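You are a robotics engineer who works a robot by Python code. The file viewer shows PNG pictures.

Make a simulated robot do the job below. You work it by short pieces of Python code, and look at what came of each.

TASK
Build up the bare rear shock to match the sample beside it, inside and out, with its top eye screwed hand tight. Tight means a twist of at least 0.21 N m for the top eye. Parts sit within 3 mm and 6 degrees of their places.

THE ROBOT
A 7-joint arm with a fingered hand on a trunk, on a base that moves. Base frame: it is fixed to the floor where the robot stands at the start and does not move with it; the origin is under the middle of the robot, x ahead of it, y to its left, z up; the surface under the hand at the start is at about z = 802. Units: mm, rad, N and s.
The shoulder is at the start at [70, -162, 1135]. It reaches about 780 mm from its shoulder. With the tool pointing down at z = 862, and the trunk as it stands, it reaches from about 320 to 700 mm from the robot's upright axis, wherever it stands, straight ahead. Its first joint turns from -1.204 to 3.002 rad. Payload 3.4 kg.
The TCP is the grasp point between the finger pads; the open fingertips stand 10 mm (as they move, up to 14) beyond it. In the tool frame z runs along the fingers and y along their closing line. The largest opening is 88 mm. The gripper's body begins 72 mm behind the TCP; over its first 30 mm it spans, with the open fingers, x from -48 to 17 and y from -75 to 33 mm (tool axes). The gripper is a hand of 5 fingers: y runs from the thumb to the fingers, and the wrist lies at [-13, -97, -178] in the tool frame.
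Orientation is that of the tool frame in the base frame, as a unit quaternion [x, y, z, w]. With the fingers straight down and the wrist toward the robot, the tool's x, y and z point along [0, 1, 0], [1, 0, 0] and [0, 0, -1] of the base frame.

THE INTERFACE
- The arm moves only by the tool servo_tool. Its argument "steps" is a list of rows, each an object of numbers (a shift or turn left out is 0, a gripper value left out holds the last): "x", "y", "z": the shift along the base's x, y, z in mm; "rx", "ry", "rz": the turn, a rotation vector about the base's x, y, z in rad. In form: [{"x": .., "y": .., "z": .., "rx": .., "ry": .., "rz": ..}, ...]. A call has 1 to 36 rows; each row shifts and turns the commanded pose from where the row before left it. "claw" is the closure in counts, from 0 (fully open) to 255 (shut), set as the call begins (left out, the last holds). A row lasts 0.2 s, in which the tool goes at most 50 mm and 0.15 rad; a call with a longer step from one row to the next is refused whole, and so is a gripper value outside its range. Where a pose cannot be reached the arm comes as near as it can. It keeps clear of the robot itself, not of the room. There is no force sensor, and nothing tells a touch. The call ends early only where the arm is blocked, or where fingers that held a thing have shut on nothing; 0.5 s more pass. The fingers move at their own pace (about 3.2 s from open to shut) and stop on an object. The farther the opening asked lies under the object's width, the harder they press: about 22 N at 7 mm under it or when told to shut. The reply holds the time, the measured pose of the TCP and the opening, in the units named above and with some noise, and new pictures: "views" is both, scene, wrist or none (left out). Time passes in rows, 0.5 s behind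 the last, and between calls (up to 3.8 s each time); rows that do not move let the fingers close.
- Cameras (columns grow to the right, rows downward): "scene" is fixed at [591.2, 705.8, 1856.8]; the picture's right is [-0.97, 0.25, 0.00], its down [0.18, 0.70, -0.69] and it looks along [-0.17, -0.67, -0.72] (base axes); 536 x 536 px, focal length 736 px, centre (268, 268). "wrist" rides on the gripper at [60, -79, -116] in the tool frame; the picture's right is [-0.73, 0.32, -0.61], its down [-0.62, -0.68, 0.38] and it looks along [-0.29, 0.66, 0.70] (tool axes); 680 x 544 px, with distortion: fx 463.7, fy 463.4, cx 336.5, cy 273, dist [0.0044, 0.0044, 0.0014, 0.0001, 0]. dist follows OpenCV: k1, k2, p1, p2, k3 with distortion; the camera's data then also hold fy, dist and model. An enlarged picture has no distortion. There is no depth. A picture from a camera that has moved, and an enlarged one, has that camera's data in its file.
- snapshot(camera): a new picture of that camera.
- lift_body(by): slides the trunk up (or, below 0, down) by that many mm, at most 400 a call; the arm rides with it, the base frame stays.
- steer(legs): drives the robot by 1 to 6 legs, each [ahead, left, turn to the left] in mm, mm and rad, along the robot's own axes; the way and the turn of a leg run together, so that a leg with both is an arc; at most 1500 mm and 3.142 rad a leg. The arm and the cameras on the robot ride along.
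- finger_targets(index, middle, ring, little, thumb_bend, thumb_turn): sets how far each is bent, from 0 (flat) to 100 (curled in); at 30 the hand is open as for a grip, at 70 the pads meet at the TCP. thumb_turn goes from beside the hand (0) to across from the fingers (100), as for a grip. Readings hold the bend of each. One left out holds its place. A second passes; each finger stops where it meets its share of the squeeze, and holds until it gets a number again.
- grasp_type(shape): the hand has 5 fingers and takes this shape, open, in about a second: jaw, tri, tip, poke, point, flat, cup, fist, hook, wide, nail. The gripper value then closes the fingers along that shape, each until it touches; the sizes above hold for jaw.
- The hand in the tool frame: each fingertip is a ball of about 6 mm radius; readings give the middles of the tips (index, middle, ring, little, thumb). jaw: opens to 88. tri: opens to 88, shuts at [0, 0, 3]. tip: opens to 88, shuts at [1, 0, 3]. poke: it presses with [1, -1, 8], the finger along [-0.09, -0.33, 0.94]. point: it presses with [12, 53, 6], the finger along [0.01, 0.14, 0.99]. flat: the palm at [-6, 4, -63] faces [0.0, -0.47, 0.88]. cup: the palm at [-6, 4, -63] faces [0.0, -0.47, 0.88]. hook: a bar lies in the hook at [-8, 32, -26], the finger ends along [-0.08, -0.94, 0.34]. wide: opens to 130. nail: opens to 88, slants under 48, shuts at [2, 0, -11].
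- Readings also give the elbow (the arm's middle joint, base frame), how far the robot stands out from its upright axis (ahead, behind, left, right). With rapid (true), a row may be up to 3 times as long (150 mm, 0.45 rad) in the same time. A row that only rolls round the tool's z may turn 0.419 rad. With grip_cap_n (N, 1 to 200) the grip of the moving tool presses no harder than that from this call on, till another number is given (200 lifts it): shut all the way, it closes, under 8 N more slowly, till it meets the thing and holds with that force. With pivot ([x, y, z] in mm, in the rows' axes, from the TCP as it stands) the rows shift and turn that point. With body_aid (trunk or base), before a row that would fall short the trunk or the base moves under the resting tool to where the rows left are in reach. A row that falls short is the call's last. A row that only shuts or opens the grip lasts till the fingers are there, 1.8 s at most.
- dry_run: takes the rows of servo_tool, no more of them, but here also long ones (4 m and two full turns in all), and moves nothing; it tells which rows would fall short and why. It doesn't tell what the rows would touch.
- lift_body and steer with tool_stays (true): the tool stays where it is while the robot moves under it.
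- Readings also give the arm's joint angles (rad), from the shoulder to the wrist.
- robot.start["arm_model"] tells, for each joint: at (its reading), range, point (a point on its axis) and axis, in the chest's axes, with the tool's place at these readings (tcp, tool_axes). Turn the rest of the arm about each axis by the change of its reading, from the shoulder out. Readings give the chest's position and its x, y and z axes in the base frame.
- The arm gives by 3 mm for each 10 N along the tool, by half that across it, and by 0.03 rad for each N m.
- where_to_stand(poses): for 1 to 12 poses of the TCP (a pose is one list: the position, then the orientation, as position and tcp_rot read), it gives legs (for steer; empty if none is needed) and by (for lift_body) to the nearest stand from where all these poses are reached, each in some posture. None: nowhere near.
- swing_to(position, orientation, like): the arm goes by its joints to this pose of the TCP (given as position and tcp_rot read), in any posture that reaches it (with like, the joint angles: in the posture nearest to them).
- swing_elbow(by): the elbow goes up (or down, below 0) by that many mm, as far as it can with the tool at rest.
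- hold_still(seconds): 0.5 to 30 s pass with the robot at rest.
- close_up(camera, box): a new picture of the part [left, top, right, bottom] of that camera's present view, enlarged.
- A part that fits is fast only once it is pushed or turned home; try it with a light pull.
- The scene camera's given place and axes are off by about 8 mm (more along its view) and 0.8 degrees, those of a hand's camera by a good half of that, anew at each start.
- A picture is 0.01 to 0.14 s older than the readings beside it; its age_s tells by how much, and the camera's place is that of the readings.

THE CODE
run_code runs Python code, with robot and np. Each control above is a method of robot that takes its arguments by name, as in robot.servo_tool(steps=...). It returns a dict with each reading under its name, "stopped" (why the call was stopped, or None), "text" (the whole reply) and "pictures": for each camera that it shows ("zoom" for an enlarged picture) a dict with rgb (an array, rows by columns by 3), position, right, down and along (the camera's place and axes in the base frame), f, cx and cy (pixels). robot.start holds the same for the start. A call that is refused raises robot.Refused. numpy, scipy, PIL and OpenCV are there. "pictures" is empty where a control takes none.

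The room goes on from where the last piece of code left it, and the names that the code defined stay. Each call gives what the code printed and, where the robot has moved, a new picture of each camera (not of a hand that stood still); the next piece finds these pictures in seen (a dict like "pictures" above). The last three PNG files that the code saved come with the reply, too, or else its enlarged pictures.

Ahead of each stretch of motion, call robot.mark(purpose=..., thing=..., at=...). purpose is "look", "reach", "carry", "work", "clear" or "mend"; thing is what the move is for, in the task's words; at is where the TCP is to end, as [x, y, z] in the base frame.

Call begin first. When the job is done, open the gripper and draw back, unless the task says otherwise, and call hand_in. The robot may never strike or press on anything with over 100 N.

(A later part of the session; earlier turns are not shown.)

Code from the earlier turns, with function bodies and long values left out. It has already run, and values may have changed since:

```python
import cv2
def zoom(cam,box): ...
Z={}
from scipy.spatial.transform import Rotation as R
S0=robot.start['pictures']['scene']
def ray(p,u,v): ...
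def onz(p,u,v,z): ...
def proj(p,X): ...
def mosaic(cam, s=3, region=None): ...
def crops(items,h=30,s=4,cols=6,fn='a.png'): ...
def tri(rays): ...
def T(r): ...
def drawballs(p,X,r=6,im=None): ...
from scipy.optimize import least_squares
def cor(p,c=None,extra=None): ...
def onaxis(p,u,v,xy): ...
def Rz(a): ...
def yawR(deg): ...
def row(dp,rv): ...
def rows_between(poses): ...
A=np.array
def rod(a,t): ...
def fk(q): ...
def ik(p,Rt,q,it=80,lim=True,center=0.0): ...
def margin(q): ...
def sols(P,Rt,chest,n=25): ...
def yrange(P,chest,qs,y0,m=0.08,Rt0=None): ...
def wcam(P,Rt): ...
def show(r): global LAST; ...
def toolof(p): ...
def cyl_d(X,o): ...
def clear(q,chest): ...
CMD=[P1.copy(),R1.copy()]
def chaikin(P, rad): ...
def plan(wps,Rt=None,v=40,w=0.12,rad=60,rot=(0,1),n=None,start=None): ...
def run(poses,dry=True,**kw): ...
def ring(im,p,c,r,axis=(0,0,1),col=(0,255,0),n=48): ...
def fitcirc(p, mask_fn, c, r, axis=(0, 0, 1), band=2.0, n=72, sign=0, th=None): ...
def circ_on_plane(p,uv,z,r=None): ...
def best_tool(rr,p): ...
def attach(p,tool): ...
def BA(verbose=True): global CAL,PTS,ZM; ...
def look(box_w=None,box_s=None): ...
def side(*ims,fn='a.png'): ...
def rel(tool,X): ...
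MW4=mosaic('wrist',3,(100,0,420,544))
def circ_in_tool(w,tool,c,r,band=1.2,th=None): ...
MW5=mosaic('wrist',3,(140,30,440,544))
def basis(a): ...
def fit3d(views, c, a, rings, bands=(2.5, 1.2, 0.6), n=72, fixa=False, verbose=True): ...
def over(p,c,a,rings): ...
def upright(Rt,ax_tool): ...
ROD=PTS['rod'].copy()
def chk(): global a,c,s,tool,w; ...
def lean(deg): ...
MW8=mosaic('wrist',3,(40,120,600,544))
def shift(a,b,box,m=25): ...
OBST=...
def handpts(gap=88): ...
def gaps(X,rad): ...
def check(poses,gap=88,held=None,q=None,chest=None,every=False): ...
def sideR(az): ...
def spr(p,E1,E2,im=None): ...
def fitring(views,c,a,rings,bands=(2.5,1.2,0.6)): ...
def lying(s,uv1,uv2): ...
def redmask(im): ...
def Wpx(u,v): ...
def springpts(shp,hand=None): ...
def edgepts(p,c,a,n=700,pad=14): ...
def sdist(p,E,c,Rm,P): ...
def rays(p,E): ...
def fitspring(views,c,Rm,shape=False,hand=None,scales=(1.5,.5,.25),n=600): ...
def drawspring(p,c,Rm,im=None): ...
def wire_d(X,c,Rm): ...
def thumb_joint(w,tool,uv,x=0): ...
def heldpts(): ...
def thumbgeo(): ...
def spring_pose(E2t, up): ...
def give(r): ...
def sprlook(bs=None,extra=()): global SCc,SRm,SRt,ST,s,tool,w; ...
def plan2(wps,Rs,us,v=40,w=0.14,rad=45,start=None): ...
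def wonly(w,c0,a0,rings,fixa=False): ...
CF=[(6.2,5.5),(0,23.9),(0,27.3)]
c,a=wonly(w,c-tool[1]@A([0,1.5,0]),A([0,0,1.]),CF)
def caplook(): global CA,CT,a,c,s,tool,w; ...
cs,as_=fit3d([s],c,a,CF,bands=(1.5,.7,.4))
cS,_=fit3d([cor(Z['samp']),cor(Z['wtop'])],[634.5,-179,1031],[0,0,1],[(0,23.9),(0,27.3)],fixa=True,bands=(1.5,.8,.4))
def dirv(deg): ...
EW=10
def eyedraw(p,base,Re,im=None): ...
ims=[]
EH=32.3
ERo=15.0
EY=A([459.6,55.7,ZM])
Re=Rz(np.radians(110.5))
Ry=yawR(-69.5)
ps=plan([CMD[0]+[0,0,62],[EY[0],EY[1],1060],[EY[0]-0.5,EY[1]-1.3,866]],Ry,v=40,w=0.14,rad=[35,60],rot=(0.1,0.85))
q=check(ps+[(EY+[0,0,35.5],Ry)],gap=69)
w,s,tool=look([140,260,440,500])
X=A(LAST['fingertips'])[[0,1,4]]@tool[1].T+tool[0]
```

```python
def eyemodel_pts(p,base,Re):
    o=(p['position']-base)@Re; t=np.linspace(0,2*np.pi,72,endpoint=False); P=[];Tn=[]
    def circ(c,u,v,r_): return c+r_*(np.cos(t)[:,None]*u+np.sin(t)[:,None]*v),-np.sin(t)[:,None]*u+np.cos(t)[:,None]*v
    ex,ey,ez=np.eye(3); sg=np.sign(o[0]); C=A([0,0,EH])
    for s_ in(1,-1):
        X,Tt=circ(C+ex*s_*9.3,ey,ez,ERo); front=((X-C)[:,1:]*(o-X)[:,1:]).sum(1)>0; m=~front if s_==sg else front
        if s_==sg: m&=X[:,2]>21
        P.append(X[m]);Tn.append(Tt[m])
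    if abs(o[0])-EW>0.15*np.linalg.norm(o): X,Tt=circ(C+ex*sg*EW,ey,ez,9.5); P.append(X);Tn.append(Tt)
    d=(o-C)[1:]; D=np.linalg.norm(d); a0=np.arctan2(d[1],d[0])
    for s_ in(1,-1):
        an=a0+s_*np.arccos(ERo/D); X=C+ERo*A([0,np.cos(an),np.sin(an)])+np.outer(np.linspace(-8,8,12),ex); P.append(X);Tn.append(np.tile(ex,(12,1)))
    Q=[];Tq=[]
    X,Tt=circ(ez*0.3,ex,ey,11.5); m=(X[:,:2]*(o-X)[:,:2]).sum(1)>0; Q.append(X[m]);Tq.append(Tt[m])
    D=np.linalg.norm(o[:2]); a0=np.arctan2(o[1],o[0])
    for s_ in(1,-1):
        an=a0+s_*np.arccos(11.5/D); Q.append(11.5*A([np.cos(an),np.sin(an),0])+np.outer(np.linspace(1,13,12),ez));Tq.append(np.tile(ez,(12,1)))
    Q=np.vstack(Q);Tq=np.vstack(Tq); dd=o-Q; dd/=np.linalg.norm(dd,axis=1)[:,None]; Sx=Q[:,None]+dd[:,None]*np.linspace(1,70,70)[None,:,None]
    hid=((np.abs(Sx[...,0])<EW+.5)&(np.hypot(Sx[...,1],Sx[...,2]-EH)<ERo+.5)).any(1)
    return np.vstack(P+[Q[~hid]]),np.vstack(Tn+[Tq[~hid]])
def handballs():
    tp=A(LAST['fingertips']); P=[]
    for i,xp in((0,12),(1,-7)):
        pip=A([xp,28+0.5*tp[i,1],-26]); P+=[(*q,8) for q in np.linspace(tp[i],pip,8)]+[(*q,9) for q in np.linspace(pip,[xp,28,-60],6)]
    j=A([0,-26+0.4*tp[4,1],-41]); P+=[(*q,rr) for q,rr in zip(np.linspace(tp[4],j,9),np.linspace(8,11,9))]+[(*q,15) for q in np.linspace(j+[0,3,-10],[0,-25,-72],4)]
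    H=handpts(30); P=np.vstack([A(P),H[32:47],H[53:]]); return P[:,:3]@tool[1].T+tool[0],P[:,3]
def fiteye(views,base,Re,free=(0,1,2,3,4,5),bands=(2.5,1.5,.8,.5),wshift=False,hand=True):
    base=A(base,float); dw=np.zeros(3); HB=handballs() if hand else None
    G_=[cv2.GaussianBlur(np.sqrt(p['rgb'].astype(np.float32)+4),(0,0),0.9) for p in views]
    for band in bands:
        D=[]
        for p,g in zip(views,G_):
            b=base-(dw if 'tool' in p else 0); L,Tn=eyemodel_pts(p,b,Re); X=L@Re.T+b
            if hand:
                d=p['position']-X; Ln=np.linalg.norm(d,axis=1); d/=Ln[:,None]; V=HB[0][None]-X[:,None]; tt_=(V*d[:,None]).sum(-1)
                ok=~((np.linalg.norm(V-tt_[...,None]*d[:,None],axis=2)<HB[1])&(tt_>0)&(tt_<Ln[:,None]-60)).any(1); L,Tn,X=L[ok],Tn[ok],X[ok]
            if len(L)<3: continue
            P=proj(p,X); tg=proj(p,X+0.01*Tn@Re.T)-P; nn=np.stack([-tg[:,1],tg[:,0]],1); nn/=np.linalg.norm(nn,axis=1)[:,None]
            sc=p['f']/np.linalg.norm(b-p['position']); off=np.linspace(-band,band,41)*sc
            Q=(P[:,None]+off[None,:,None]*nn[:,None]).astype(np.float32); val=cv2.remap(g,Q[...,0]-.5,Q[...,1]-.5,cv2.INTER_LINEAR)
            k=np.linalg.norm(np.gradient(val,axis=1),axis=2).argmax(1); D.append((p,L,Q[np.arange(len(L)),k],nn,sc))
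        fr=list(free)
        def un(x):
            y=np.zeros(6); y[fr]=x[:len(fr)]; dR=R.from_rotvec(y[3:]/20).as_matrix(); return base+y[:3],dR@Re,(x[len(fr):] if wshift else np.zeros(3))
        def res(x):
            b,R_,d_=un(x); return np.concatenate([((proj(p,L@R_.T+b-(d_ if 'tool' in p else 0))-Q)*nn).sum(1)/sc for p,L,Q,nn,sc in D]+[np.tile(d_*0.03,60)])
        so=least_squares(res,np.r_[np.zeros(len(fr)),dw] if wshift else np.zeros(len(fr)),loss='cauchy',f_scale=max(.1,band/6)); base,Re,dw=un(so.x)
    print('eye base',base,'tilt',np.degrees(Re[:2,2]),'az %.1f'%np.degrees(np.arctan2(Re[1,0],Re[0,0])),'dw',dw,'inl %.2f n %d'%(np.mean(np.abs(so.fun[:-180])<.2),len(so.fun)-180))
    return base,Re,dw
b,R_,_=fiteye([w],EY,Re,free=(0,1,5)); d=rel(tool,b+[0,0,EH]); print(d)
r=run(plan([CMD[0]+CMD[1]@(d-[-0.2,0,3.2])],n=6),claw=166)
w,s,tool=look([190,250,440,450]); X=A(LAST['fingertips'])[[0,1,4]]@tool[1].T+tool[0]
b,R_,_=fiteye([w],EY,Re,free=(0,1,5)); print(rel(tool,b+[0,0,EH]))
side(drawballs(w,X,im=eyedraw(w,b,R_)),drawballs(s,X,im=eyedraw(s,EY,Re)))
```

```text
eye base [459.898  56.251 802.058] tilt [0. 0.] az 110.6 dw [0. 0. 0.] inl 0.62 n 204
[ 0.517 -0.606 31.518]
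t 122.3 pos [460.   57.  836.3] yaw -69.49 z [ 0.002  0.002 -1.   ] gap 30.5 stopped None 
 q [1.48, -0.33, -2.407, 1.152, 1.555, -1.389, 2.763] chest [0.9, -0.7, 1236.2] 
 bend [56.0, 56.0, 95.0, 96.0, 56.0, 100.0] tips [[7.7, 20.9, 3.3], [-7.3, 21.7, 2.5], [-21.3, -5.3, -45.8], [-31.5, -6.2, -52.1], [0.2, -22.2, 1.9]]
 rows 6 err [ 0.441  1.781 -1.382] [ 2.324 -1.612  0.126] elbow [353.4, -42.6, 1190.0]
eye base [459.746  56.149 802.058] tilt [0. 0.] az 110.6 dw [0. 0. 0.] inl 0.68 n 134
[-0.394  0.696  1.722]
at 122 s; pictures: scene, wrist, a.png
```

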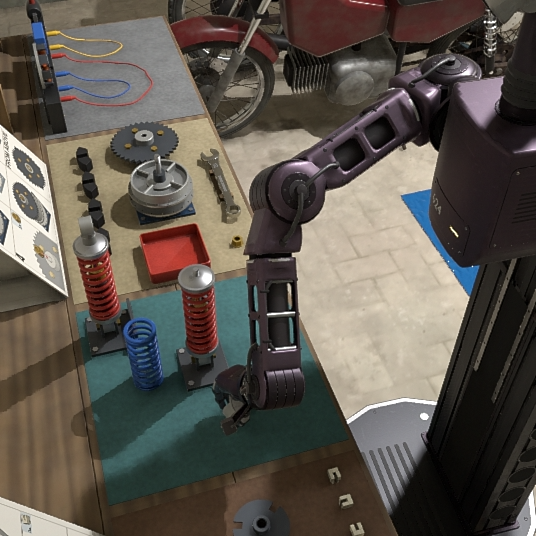

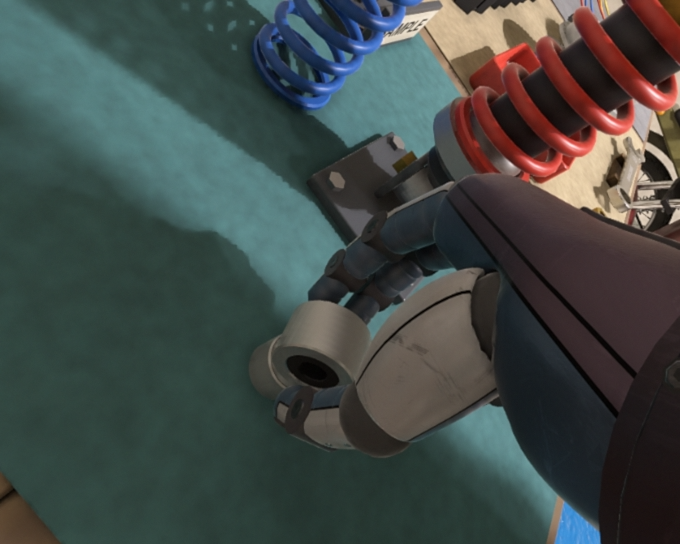

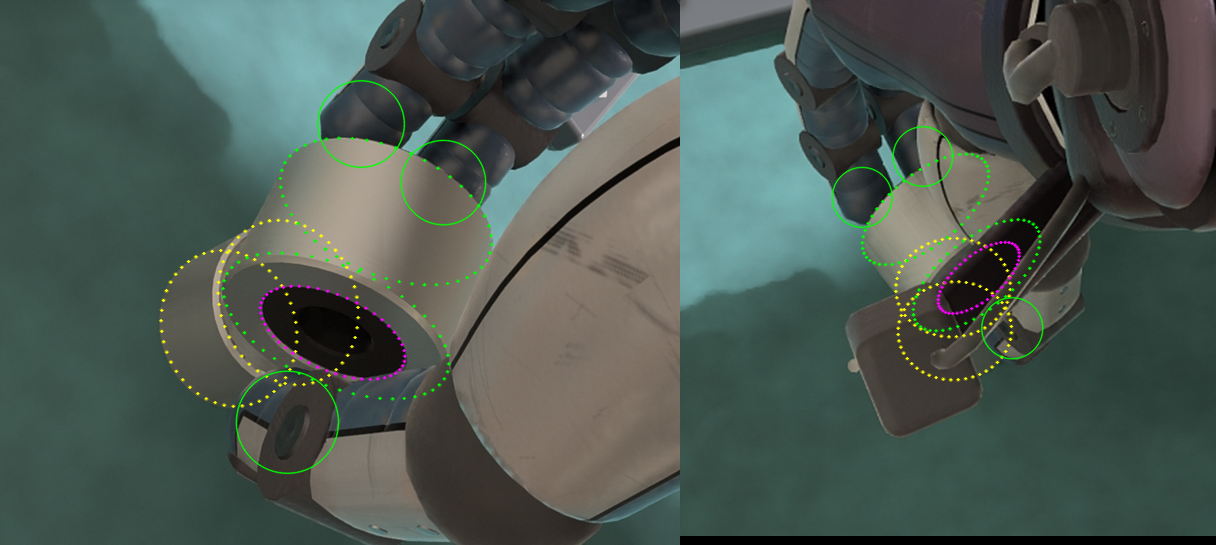

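```python
ET,ERt=rel(tool,b),tool[1].T@R_
def eyelook(both=False,**kw):
    global w,s,tool,b,Re_,ET,ERt
    tl=T(LAST); u,v=proj(cor(S0),tl[0]-[0,0,18])[0]
    w,s,tool=look([170,255,420,455],[int(u-33),int(v-33),int(u+33),int(v+33)])
    b,Re_,dw=fiteye([w,s] if both else [w],tool[0]+tool[1]@ET,tool[1]@ERt,wshift=both,**kw)
    ET,ERt=rel(tool,b-dw),tool[1].T@Re_; print(' in tool: base',ET,'ring',ET+EH*ERt[:,2],'up',ERt[:,2],'axis',ERt[:,0])
    side(eyedraw(w,b-dw,Re_),eyedraw(s,b,Re_))
r=run([tuple(CMD)]*3,dry=False,claw=216,grip_cap_n=7.8)
eyelook()
robot.mark(purpose='carry',thing='top eye',at=[485.3,-68.7,1076])
if 14<r['finger_gap']<22 and abs(ERt[2,2])>0.99:
    r=run(plan([CMD[0]+[0,0,16]],v=8)); eyelook()
```

```text
t 124.3 pos [460.1  57.1 836.4] yaw -69.49 z [ 0.002  0.002 -1.   ] gap 14.1 stopped None 
 q [1.48, -0.33, -2.407, 1.152, 1.555, -1.389, 2.763] chest [0.9, -0.7, 1236.2] 
 bend [65.0, 65.0, 100.0, 100.0, 62.0, 100.0] tips [[8.2, 11.2, 3.1], [-7.3, 12.3, 3.2], [-20.5, -5.4, -52.5], [-31.1, -5.9, -57.4], [-0.8, -13.6, 2.0]]
 rows 3 err [ 0.541  1.881 -1.282] [ 2.324 -1.612  0.126] elbow [353.4, -42.6, 1190.0]
eye base [459.724  58.734 803.122] tilt [-1.256  0.963] az 110.4 dw [0. 0. 0.] inl 0.84 n 120
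 in tool: base [ 0.293 -1.609 33.125] ring [-0.082 -2.431  0.837] up [-0.012 -0.025 -1.   ] axis [ 0.002 -1.     0.025]
t 125.2 pos [459.7  58.2 853.3] yaw -69.49 z [ 0.002  0.002 -1.   ] gap 15.2 stopped None 
 q [1.525, -0.316, -2.381, 1.206, 1.564, -1.408, 2.775] chest [0.9, -0.7, 1236.2] 
 bend [64.0, 65.0, 99.0, 100.0, 61.0, 100.0] tips [[7.9, 11.0, 3.8], [-7.3, 12.3, 3.2], [-20.8, -5.4, -50.8], [-30.6, -6.7, -56.1], [-0.4, -16.5, 2.4]]
 rows 2 err [ 0.141  2.981 -0.382] [ 2.324 -1.612  0.126] elbow [355.9, -46.5, 1200.3]
eye base [458.574  59.734 819.24 ] tilt [0.9   2.138] az 111.7 dw [0. 0. 0.] inl 0.86 n 114
 in tool: base [-0.929 -2.249 32.944] ring [ 0.055 -3.258  0.675] up [ 0.03  -0.031 -0.999] axis [-0.02  -0.999  0.031]
at 125 s; pictures: scene, wrist, a.png
```

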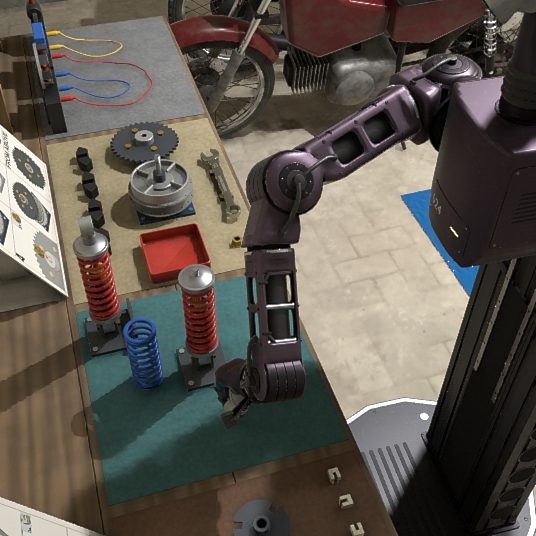

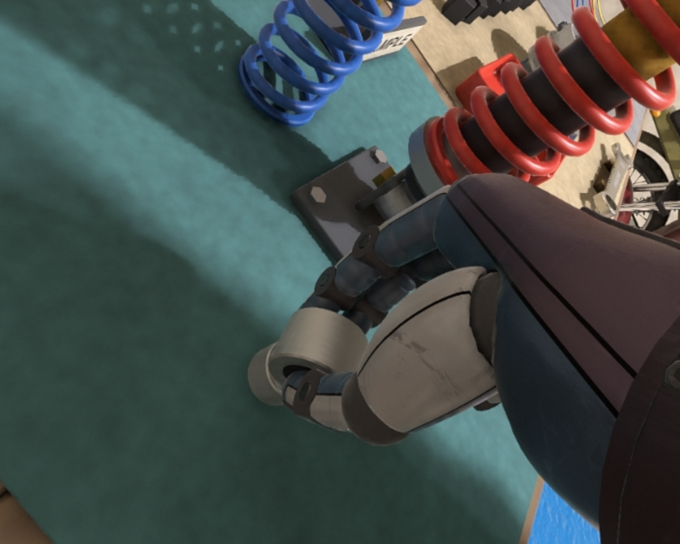

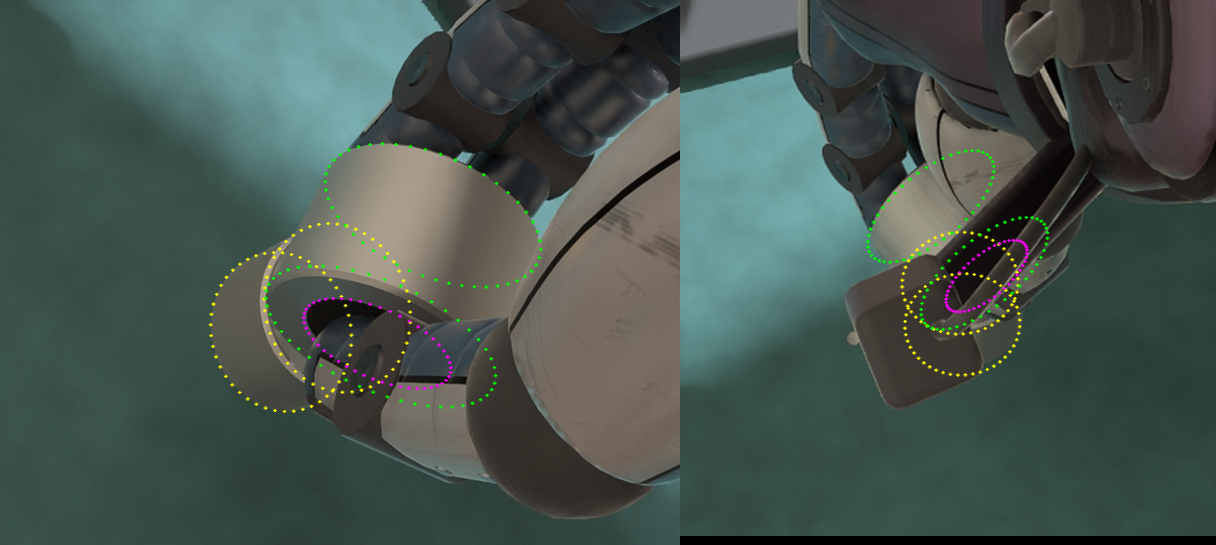

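```python
r=run(plan([CMD[0]+[0,0,25]],v=10),claw=255); eyelook()
r=show(robot.lift_body(by=80)); CMD[0]=CMD[0]+[0,0,80]; eyelook()
Rt=upright(yawR(120),ERt[:,2]); Pt=ROD+[0,0,6]-Rt@ET-[0.3,1.5,-0.8]
pe=plan([[CMD[0][0],CMD[0][1],1108],[Pt[0],Pt[1],1108],Pt],Rt,v=20,w=0.145,rad=[60,20],rot=(0,0.95)); print(len(pe))
heldE=A([(*(ET+h*ERt[:,2]),13) for h in(10,20,32)]); OBST.pop('eye',None)
q=check(pe,gap=15,held=heldE); print(q)
def about(pose,deg,dz=0,c=None):
    c=A([*ROD[:2],0]) if c is None else c; Q=Rz(np.radians(deg)); return (c+Q@(pose[0]-c)+[0,0,dz],Q@pose[1])
st=[about(pe[-1],-d,-12) for d in range(0,211,15)]
print(check(st,gap=15,q=q,every=True))
print(robot.dry_run(steps=rows_between([tuple(CMD)]+pe[1::2]+st))['text'].split('\n')[0])
```

```text
t 126.4 pos [460.2  57.2 878.2] yaw -69.49 z [ 0.001  0.004 -1.   ] gap 12.3 stopped None 
 q [1.6, -0.307, -2.365, 1.272, 1.607, -1.415, 2.784] chest [1.8, -0.4, 1236.5] 
 bend [65.0, 65.0, 100.0, 100.0, 63.0, 100.0] tips [[7.7, 11.4, 4.2], [-8.6, 11.3, 3.8], [-20.9, -3.3, -54.9], [-31.8, -4.5, -59.0], [-0.4, -13.6, 2.7]]
 rows 4 err [ 0.641  1.981 -0.482] [ 4.292 -1.256  0.126] elbow [362.2, -47.2, 1225.8]
eye base [459.12   60.458 844.586] tilt [-0.07  -0.825] az 109.7 dw [0. 0. 0.] inl 0.82 n 118
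 in tool: base [ 0.16  -3.049 33.427] ring [ 0.056 -2.726  1.129] up [-0.003  0.01  -1.   ] axis [ 0.014 -1.    -0.01 ]
t 127.9 pos [458.5  57.1 955.4] yaw -69.49 z [ 0.002  0.002 -1.   ] gap 12.3 stopped None 
 q [1.602, -0.312, -2.374, 1.269, 1.614, -1.407, 2.782] chest [1.3, -1.8, 1316.1] 
 bend [65.0, 65.0, 100.0, 100.0, 63.0, 100.0] tips [[7.7, 11.4, 4.2], [-8.6, 11.3, 3.8], [-20.9, -3.3, -54.9], [-31.8, -4.5, -59.0], [-0.4, -13.6, 2.7]]
eye base [458.311  59.873 921.773] tilt [-0.023 -0.956] az 110.0 dw [0. 0. 0.] inl 0.82 n 118
 in tool: base [ 0.    -2.847 33.839] ring [-0.111 -2.413  1.542] up [-0.003  0.013 -1.   ] axis [ 0.009 -1.    -0.013]
24
2 [460.  55. 983.] [ 1.7  -0.38 -2.46  1.17  1.95 -1.41  2.84] e 0.0047 [ 352.  -30. 1329.] spring 54
3 [460.  55. 995.] [ 1.73 -0.4  -2.52  1.1   2.12 -1.41  2.86] e 0.0235 [ 349.  -25. 1337.] spring 53
4 [ 460.   55. 1007.] [ 1.76 -0.4  -2.57  1.05  2.27 -1.41  2.89] e 0.0704 [ 349.  -26. 1344.] spring 53
5 [ 460.   55. 1019.] [ 1.77 -0.4  -2.57  0.99  2.38 -1.41  2.94] e 0.1385 [ 349.  -26. 1347.] spring 55
6 [ 460.   55. 1031.] [ 1.78 -0.4  -2.57  0.93  2.48 -1.41  2.99] e 0.2138 [ 348.  -26. 1351.] spring 60
7 [ 460.   55. 1043.] [ 1.8  -0.4  -2.57  0.89  2.59 -1.41  3.  ] e 0.2961 [ 347.  -26. 1356.] spring 67
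8 [ 460.   55. 1055.] [ 1.83 -0.4  -2.57  0.87  2.71 -1.41  3.  ] e 0.3883 [ 346.  -26. 1365.] spring 75
9 [ 460.   53. 1067.] [ 1.87 -0.4  -2.57  0.87  2.82 -1.41  3.  ] e 0.4846 [ 344.  -26. 1376.] spring 83
10 [ 461.   50. 1078.] [ 1.9  -0.4  -2.57  0.89  2.86 -1.41  3.  ] e 0.5632 [ 342.  -26. 1384.] spring 83
11 [ 462.   44. 1089.] [ 1.92 -0.36 -2.57  0.9   2.86 -1.41  3.  ] e 0.6307 [ 345.  -36. 1391.] spring 79
12 [ 463.   36. 1097.] [ 1.94 -0.32 -2.57  0.92  2.86 -1.41  3.  ] e 0.7074 [ 348.  -48. 1398.] spring 74
13 [ 465.   26. 1103.] [ 1.96 -0.28 -2.57  0.95  2.86 -1.41  3.  ] e 0.7883 [ 352.  -62. 1404.] spring 67
14 [ 468.   14. 1106.] [ 1.97 -0.23 -2.57  0.98  2.86 -1.41  3.  ] e 0.8715 [ 355.  -77. 1409.] spring 59
15 [ 470.    3. 1108.] [ 1.97 -0.17 -2.57  1.01  2.86 -1.41  3.  ] e 0.9562 [ 358.  -93. 1413.] spring 51
16 [ 472.   -9. 1108.] [ 1.98 -0.11 -2.57  1.05  2.86 -1.41  3.  ] e 1.0423 [ 361. -110. 1416.] spring 44
17 [ 474.  -21. 1108.] [ 1.98 -0.05 -2.57  1.08  2.86 -1.41  3.  ] e 1.1300 [ 362. -129. 1418.] spring 38
18 [ 477.  -33. 1108.] [ 1.99  0.01 -2.57  1.12  2.86 -1.41  3.  ] e 1.2192 [ 363. -148. 1421.] rod 33
19 [ 479.  -45. 1108.] [ 2.    0.07 -2.57  1.16  2.86 -1.41  3.  ] e 1.3210 [ 362. -166. 1425.] rod 26
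20 [ 481.  -56. 1107.] [ 2.03  0.11 -2.57  1.22  2.86 -1.34  3.  ] e 1.4408 [ 358. -181. 1432.] rod 22
21 [ 483.  -66. 1100.] [ 2.05  0.16 -2.57  1.28  2.86 -1.25  3.  ] e 1.5523 [ 355. -194. 1437.] rod 14
22 [ 484.  -68. 1093.] [ 2.04  0.16 -2.57  1.29  2.86 -1.22  3.  ] e 1.5455 [ 356. -196. 1433.] rod 7
23 [ 484.  -68. 1089.] [ 2.03  0.16 -2.57  1.29  2.86 -1.21  3.  ] e 1.5429 [ 357. -196. 1431.] rod 3
{'rod': (3, 23), 'blue': (114, 0), 'samp': (126, 23), 'hub': (398, 23), 'tray': (278, 23), 'spring': (15, 23), 'table': (124, 0)} joint margin 0.00
[ 2.029  0.165 -2.566  1.287  2.862 -1.214  3.002]
0 [ 484.  -68. 1077.] [ 2.01  0.17 -2.57  1.29  2.86 -1.18  3.  ] e 1.5351 [ 360. -197. 1424.] rod 19
1 [ 484.  -68. 1077.] [ 2.08  0.21 -2.57  1.44  2.86 -0.98  3.  ] e 1.8033 [ 350. -210. 1444.] rod 19
2 [ 484.  -67. 1077.] [ 2.18  0.25 -2.57  1.67  2.86 -0.67  3.  ] e 2.0981 [ 334. -222. 1469.] rod 19
3 [ 485.  -67. 1077.] [ 2.26  0.31 -2.57  2.01  2.86 -0.15  3.  ] e 2.3741 [ 317. -241. 1489.] rod 19
4 [ 485.  -67. 1077.] [ 1.55  0.6  -1.66  2.51  2.86  1.41  3.  ] e 2.0828 [ 341. -313. 1309.] rod 19
5 [ 485.  -67. 1077.] [ 0.54 -0.4   0.18  2.51  2.86  1.41  2.13] e 1.4162 [ 243.  -45. 1085.] rod 19
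6 [ 486.  -67. 1077.] [ 0.54 -0.4   0.24  2.34  2.84  1.41  2.18] e 1.0963 [ 243.  -47. 1085.] rod 19
7 [ 486.  -67. 1077.] [ 0.49 -0.4   0.18  2.26  2.69  1.41  2.39] e 0.8678 [ 230.  -45. 1076.] rod 19
8 [ 487.  -68. 1077.] [ 0.43 -0.4   0.1   2.2   2.54  1.41  2.66] e 0.7001 [ 216.  -43. 1069.] rod 19
9 [ 487.  -68. 1077.] [ 0.4  -0.4   0.02  2.13  2.36  1.41  2.94] e 0.6109 [ 208.  -41. 1065.] rod 19
10 [ 487.  -68. 1077.] [ 0.44 -0.4   0.02  2.04  2.07  1.41  3.  ] e 0.7654 [ 218.  -41. 1071.] rod 19
11 [ 487.  -69. 1077.] [ 0.55 -0.4   0.07  1.9   1.74  1.41  3.  ] e 1.0366 [ 244.  -42. 1088.] rod 19
12 [ 487.  -69. 1077.] [ 0.71 -0.4   0.2   1.71  1.48  1.41  3.  ] e 1.2646 [ 280.  -46. 1118.] rod 19
13 [ 487.  -70. 1077.] [ 0.88 -0.4   0.39  1.5   1.33  1.41  3.  ] e 1.4085 [ 310.  -50. 1152.] rod 19
14 [ 486.  -70. 1077.] [ 1.13 -0.4   0.59  0.78  1.28  1.41  3.  ] e 1.8057 [ 344.  -55. 1214.] rod 19
{'rod': (19, 0), 'blue': (140, 4), 'samp': (100, 7), 'hub': (384, 11), 'tray': (279, 10), 'spring': (29, 0), 'table': (241, 6)} joint margin 0.00
[ 1.132 -0.401  0.591  0.782  1.283  1.414  3.002]
would fall short: row 3, 4, 5, 6, 7, 8, 9, 10, 11, 12, 13, 14, 15, 16, 17, 18 (row 3: joint 2, 3, 6 at its end (1 is at the shoulder); short by 24.0 mm and 0.279 rad; another posture of the arm reaches the last pose; with body_aid the robot looks for a place from which the rows are in reach)
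at 128 s; pictures: scene, wrist, a.png
```

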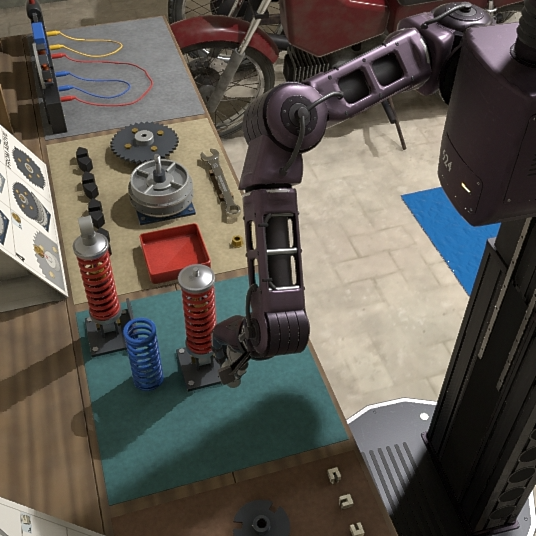

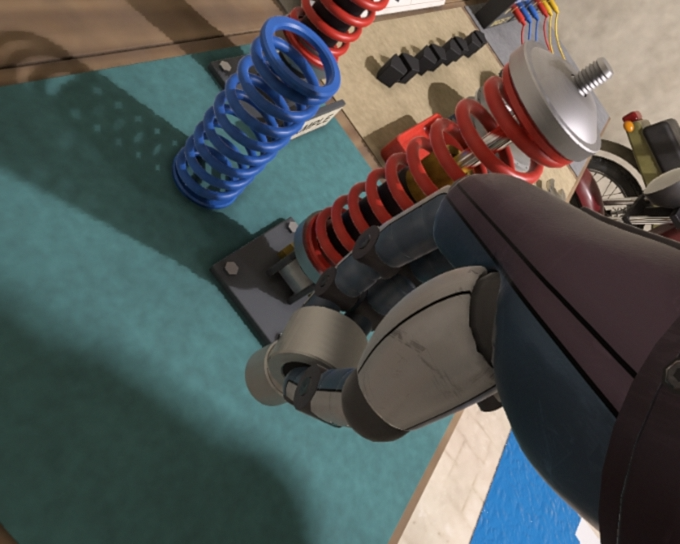

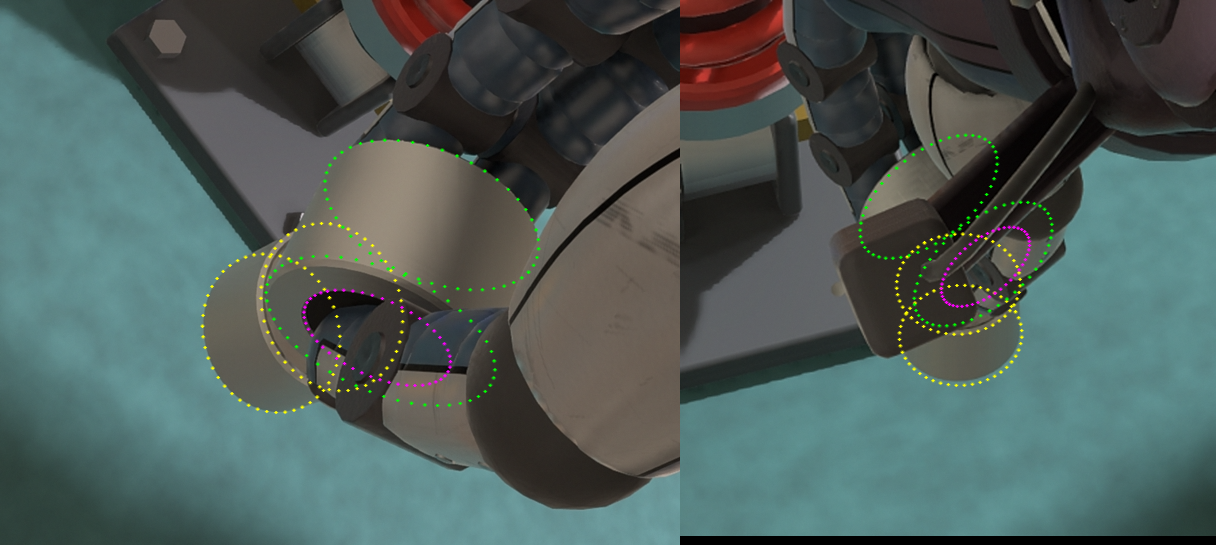

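```python
pe=plan2([[CMD[0][0],CMD[0][1],1108],[Pt[0],Pt[1],1108],Pt],[yawR(25),Rt],[0.48,0.95],v=20,w=0.145,rad=[60,20]); print(len(pe))
q=check(pe,gap=15,held=heldE); print(q)
st=[about(pe[-1],-d,-12) for d in range(0,211,15)]
print(check(st,gap=15,q=q,every=True))
t_=robot.dry_run(steps=rows_between([tuple(CMD)]+pe[1::2]+st))['text'].split('\n')[0]; print(t_)
if t_.startswith('every'):
    r=run(pe); eyelook(both=True); print('base-rod',b-ROD)
```

```text
26
{'rod': (3, 25), 'blue': (113, 0), 'samp': (126, 25), 'hub': (398, 25), 'tray': (278, 25), 'spring': (15, 25), 'table': (123, 0)} joint margin 0.04
[ 1.664  0.573 -1.918  1.388  2.398 -1.192 -1.544]
0 [ 484.  -68. 1077.] [ 1.64  0.57 -1.93  1.38  2.39 -1.18 -1.56] e 0.0000 [ 346. -305. 1327.] rod 19
1 [ 484.  -68. 1077.] [ 1.65  0.65 -1.92  1.51  2.32 -0.98 -1.29] e 0.0000 [ 333. -327. 1328.] rod 19
2 [ 484.  -67. 1077.] [ 1.68  0.72 -1.95  1.65  2.19 -0.79 -0.97] e 0.0000 [ 320. -345. 1333.] rod 19
3 [ 485.  -67. 1077.] [ 1.74  0.76 -2.04  1.78  1.97 -0.6  -0.55] e 0.0000 [ 312. -354. 1345.] rod 19
4 [ 485.  -67. 1077.] [ 1.81  0.76 -2.13  1.9   1.57 -0.49  0.07] e 0.0000 [ 308. -356. 1360.] rod 19
5 [ 485.  -67. 1077.] [ 1.81  0.76 -2.11  2.    1.12 -0.59  0.71] e 0.0000 [ 308. -357. 1358.] rod 19
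6 [ 486.  -67. 1077.] [ 1.72  0.76 -2.    2.07  0.89 -0.83  1.1 ] e 0.0000 [ 311. -356. 1341.] rod 19
7 [ 486.  -67. 1077.] [ 1.71  0.71 -1.98  2.11  0.8  -1.05  1.43] e 0.0000 [ 322. -342. 1340.] rod 19
8 [ 487.  -68. 1077.] [ 1.79  0.59 -2.08  2.11  0.81 -1.19  1.77] e 0.0000 [ 338. -313. 1362.] rod 19
9 [ 487.  -68. 1077.] [ 1.92  0.43 -2.24  2.08  0.94 -1.23  2.12] e 0.0000 [ 350. -268. 1400.] rod 19
10 [ 487.  -68. 1077.] [ 2.    0.27 -2.34  2.01  1.13 -1.23  2.36] e 0.0000 [ 355. -223. 1425.] rod 19
11 [ 487.  -69. 1077.] [ 2.03  0.15 -2.39  1.92  1.34 -1.25  2.52] e 0.0000 [ 356. -188. 1436.] rod 19
12 [ 487.  -69. 1077.] [ 2.04  0.06 -2.42  1.8   1.56 -1.28  2.63] e 0.0000 [ 356. -162. 1438.] rod 19
13 [ 487.  -70. 1077.] [ 2.04 -0.   -2.46  1.67  1.77 -1.31  2.71] e 0.0000 [ 357. -142. 1435.] rod 19
14 [ 486.  -70. 1077.] [ 2.02 -0.05 -2.5   1.54  1.97 -1.37  2.78] e 0.0000 [ 358. -128. 1429.] rod 19
{'rod': (19, 0), 'blue': (140, 4), 'samp': (100, 7), 'hub': (384, 11), 'tray': (279, 10), 'spring': (29, 0), 'table': (264, 0)} joint margin 0.05
[ 2.017 -0.051 -2.499  1.537  1.972 -1.366  2.776]
every row is in reach
t 133.5 pos [ 483.9  -67.8 1085.4] yaw 119.91 z [-0.003  0.012 -1.   ] gap 12.3 stopped None 
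 q [1.588, 0.585, -1.791, 1.393, 2.29, -1.237, -1.477] chest [1.7, -0.7, 1315.9] 
 bend [65.0, 66.0, 100.0, 100.0, 63.0, 100.0] tips [[7.7, 11.4, 4.2], [-7.6, 11.4, 3.4], [-20.8, -3.0, -54.6], [-31.8, -4.5, -59.0], [-0.4, -13.6, 2.7]]
 rows 26 err [ 0.192  0.428 -3.149] [-1.775 -0.609 -1.622] elbow [343.8, -310.6, 1315.9]
eye base [ 484.358  -69.175 1051.688] tilt [-0.387 -1.428] az -61.3 dw [-1.648  1.214 -0.49 ] inl 0.83 n 208
 in tool: base [-0.043 -3.221 32.866] ring [ 0.426 -3.464  0.57 ] up [ 0.015 -0.008 -1.   ] axis [ 0.021 -1.     0.008]
base-rod [-0.947 -0.434  3.813]
at 134 s; pictures: scene, wrist, a.png
```

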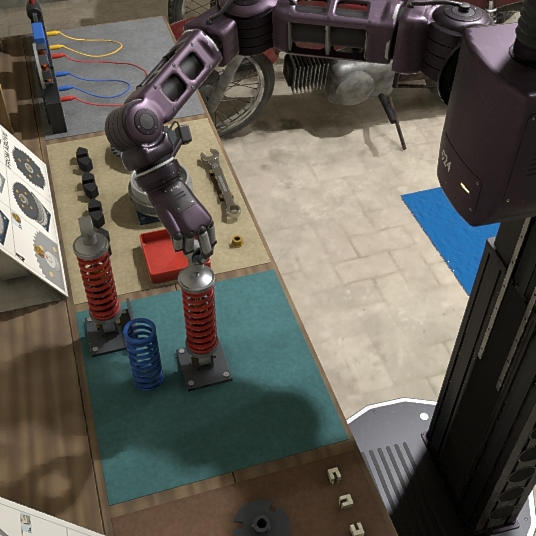

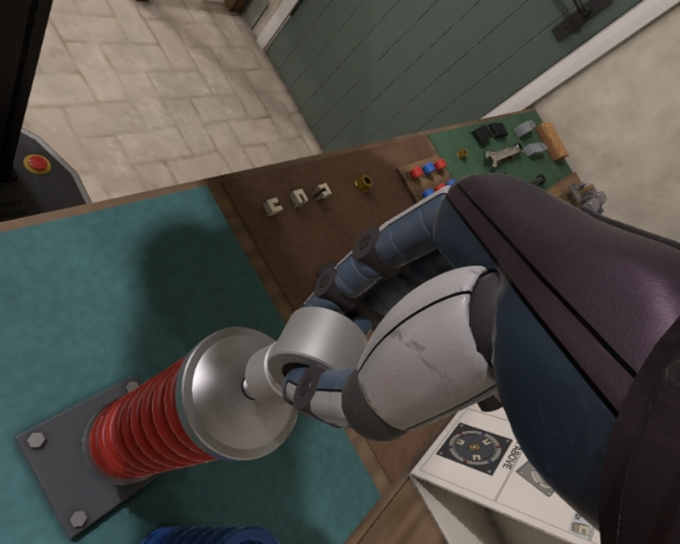

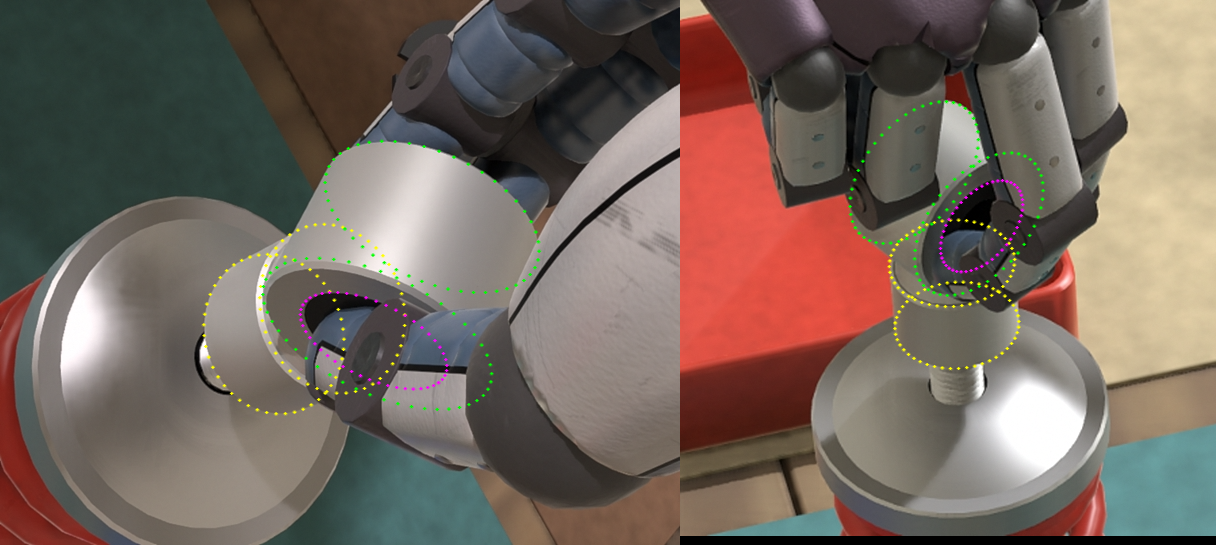

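```python
CF2=[(0,23.9),(0,27.3)]
CAPC=A([*ROD[:2],1030.3])
cs,_=fit3d([s],CAPC,[0,0,1],CF2,fixa=True,bands=(1.0,.5,.3)); print(onaxis(s,*proj(s,cs)[0],ROD))
def wfix(w):
    cw,_=fit3d([w],CAPC,[0,0,1],CF2[:1],fixa=True,bands=(2.5,1.2,.6),verbose=False)
    o,d=ray(w,*proj(w,cw)[0]); e=CAPC-o; return e-(e@d)*d,CAPC-cw,d
dl,dfull,dv=wfix(w); print(dl,dfull,dv)
w2=dict(w); w2['position']=w['position']+dl
bw=tool[0]+tool[1]@ET
print(tri([ray(w2,*proj(w,bw)[0]),ray(s,*proj(s,b)[0])]),ROD)
rg=bw+EH*Re_[:,2]; print(tri([ray(w2,*proj(w,rg)[0]),ray(s,*proj(s,b+EH*Re_[:,2])[0])]))
side(over(w2,CAPC,[0,0,1],CF),over(s,CAPC,[0,0,1],CF))
```

```text
fit c [ 485.374  -67.814 1031.512] axis deg [0. 0.] med 0.069 inl 0.68
(array([ 485.329,  -68.744, 1030.568]), np.float64(0.18845960509299567))
[-1.481  0.974  0.461] [-1.486  0.936  0.526] [ 0.061  0.5   -0.864]
(array([ 484.516,  -68.96 , 1051.958]), [0.06, 0.06]) [ 485.305  -68.741 1047.875]
(array([ 484.306,  -69.696, 1084.299]), [0.06, 0.06])
at 134 s; pictures: a.png
```

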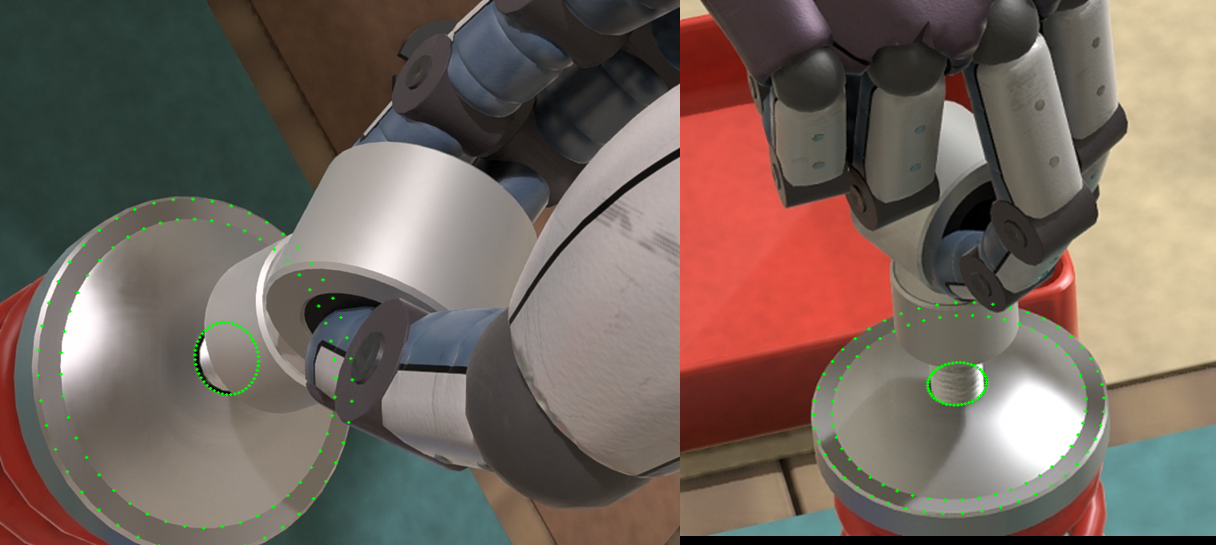

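```python
dR=R.from_rotvec(np.cross([-0.005,-0.02,1],[0,0,1])).as_matrix(); Bc=CMD[0]+CMD[1]@ET; R_=dR@CMD[1]
ps=[(Bc+[0.7,0.2,-z]-R_@ET,R_) for z in(1.5,4,6.5,9)]
r=run(ps); eyelook(both=True); print('base-rod',b-ROD, wfix(w)[0])
```

```text
t 134.7 pos [ 485.2  -66.3 1077.2] yaw 119.91 z [-0.007 -0.006 -1.   ] gap 12.3 stopped None 
 q [1.574, 0.567, -1.796, 1.375, 2.276, -1.236, -1.475] chest [2.0, -0.6, 1315.9] 
 bend [65.0, 66.0, 100.0, 100.0, 63.0, 100.0] tips [[7.7, 11.4, 4.2], [-7.6, 11.4, 3.4], [-20.8, -3.0, -54.6], [-31.8, -4.5, -59.0], [-0.4, -13.6, 2.7]]
 rows 4 err [ 0.628  1.07  -2.303] [ 0.694 -2.038 -1.547] elbow [346.6, -303.4, 1312.1]
eye base [ 485.349  -67.932 1043.266] tilt [ 0.077 -0.037] az -61.2 dw [-1.561  1.496 -0.881] inl 0.77 n 203
 in tool: base [-0.025 -3.386 33.023] ring [ 0.249 -3.472  0.724] up [ 0.008 -0.003 -1.   ] axis [ 0.019 -1.     0.003]
base-rod [ 0.044  0.809 -4.609] [-1.506  0.455  0.169]
at 135 s; pictures: scene, wrist, a.png
```

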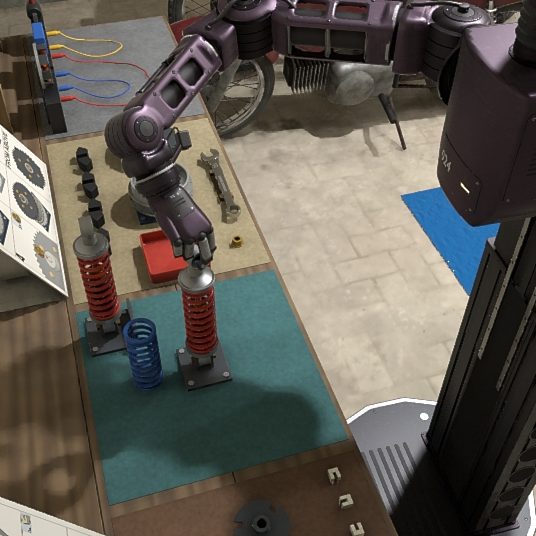

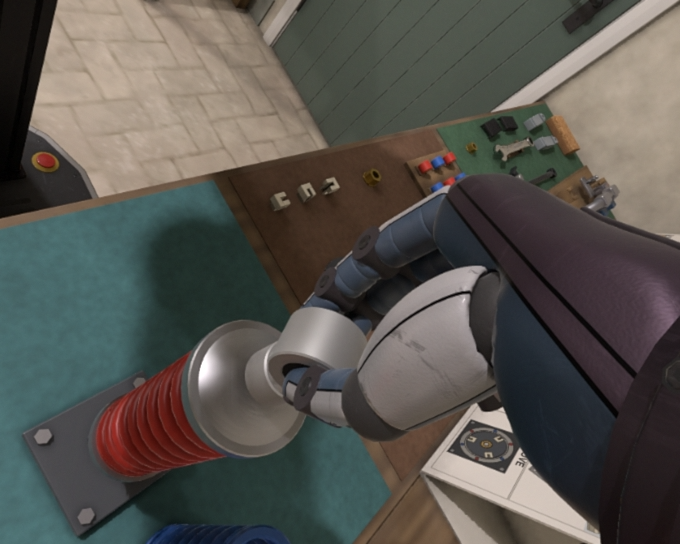

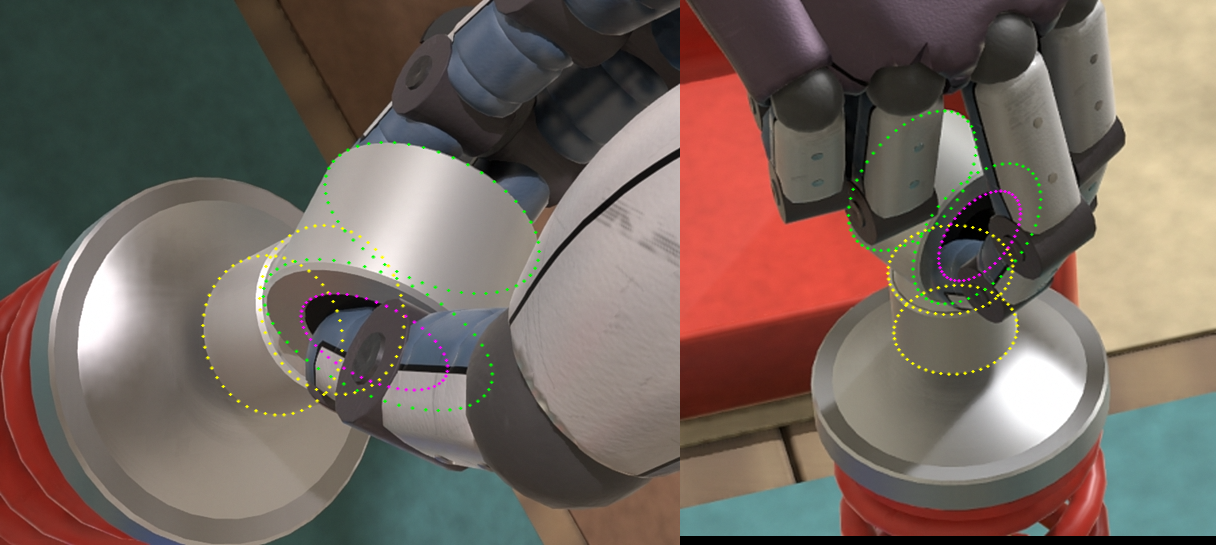

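```python
bS,RS,_=fiteye([cor(Z['samp']),cor(Z['wtop'])],A([*cS[:2],1036.5]),Rz(np.radians(3)),free=(0,1,2,5),hand=False)
side(eyedraw(cor(Z['samp']),bS,RS),eyedraw(cor(Z['wtop']),bS,RS),fn='b.png')
def eyez():
    bb,RR,_=fiteye([s],A([*ROD[:2],b[2]]),Rz(np.arctan2(Re_[1,0],Re_[0,0])),free=(0,2,5),bands=(1.5,.8,.4)); return bb[2]
print(eyez())
r=run([(CMD[0]+[0,-0.2,-z],CMD[1]) for z in(1.5,3.2)]); eyelook(both=True); print('base-rod',b-ROD, wfix(w)[0]); print(eyez())
```

```text
eye base [ 636.227 -180.605 1037.229] tilt [0. 0.] az 2.7 dw [0. 0. 0.] inl 0.54 n 347
eye base [ 485.24   -68.741 1042.381] tilt [0. 0.] az -62.7 dw [0. 0. 0.] inl 0.64 n 88
1042.3813135633511
t 135.2 pos [ 486.7  -66.5 1076.1] yaw 119.91 z [-0.005 -0.005 -1.   ] gap 12.4 stopped None 
 q [1.571, 0.565, -1.794, 1.37, 2.276, -1.237, -1.478] chest [0.6, -0.3, 1316.5] 
 bend [65.0, 66.0, 100.0, 100.0, 63.0, 100.0] tips [[7.7, 11.4, 4.2], [-7.6, 11.4, 3.4], [-20.8, -3.0, -54.6], [-31.8, -4.5, -59.0], [-0.4, -13.6, 2.7]]
 rows 2 err [ 2.128  1.07  -0.203] [ 1.212 -3.97  -1.542] elbow [345.9, -303.6, 1312.5]
eye base [ 485.337  -68.053 1043.158] tilt [ 0.095 -0.135] az -61.4 dw [-2.031  1.506 -0.943] inl 0.75 n 201
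 in tool: base [ 0.04  -3.282 32.45 ] ring [ 0.291 -3.425  0.151] up [ 0.008 -0.004 -1.   ] axis [ 0.022 -1.     0.005]
base-rod [ 0.033  0.688 -4.717] [-1.969  0.572  0.209]
eye base [ 485.219  -68.741 1042.375] tilt [0. 0.] az -62.6 dw [0. 0. 0.] inl 0.70 n 87
1042.374820710895
at 135 s; pictures: scene, wrist, b.png, a.png
```

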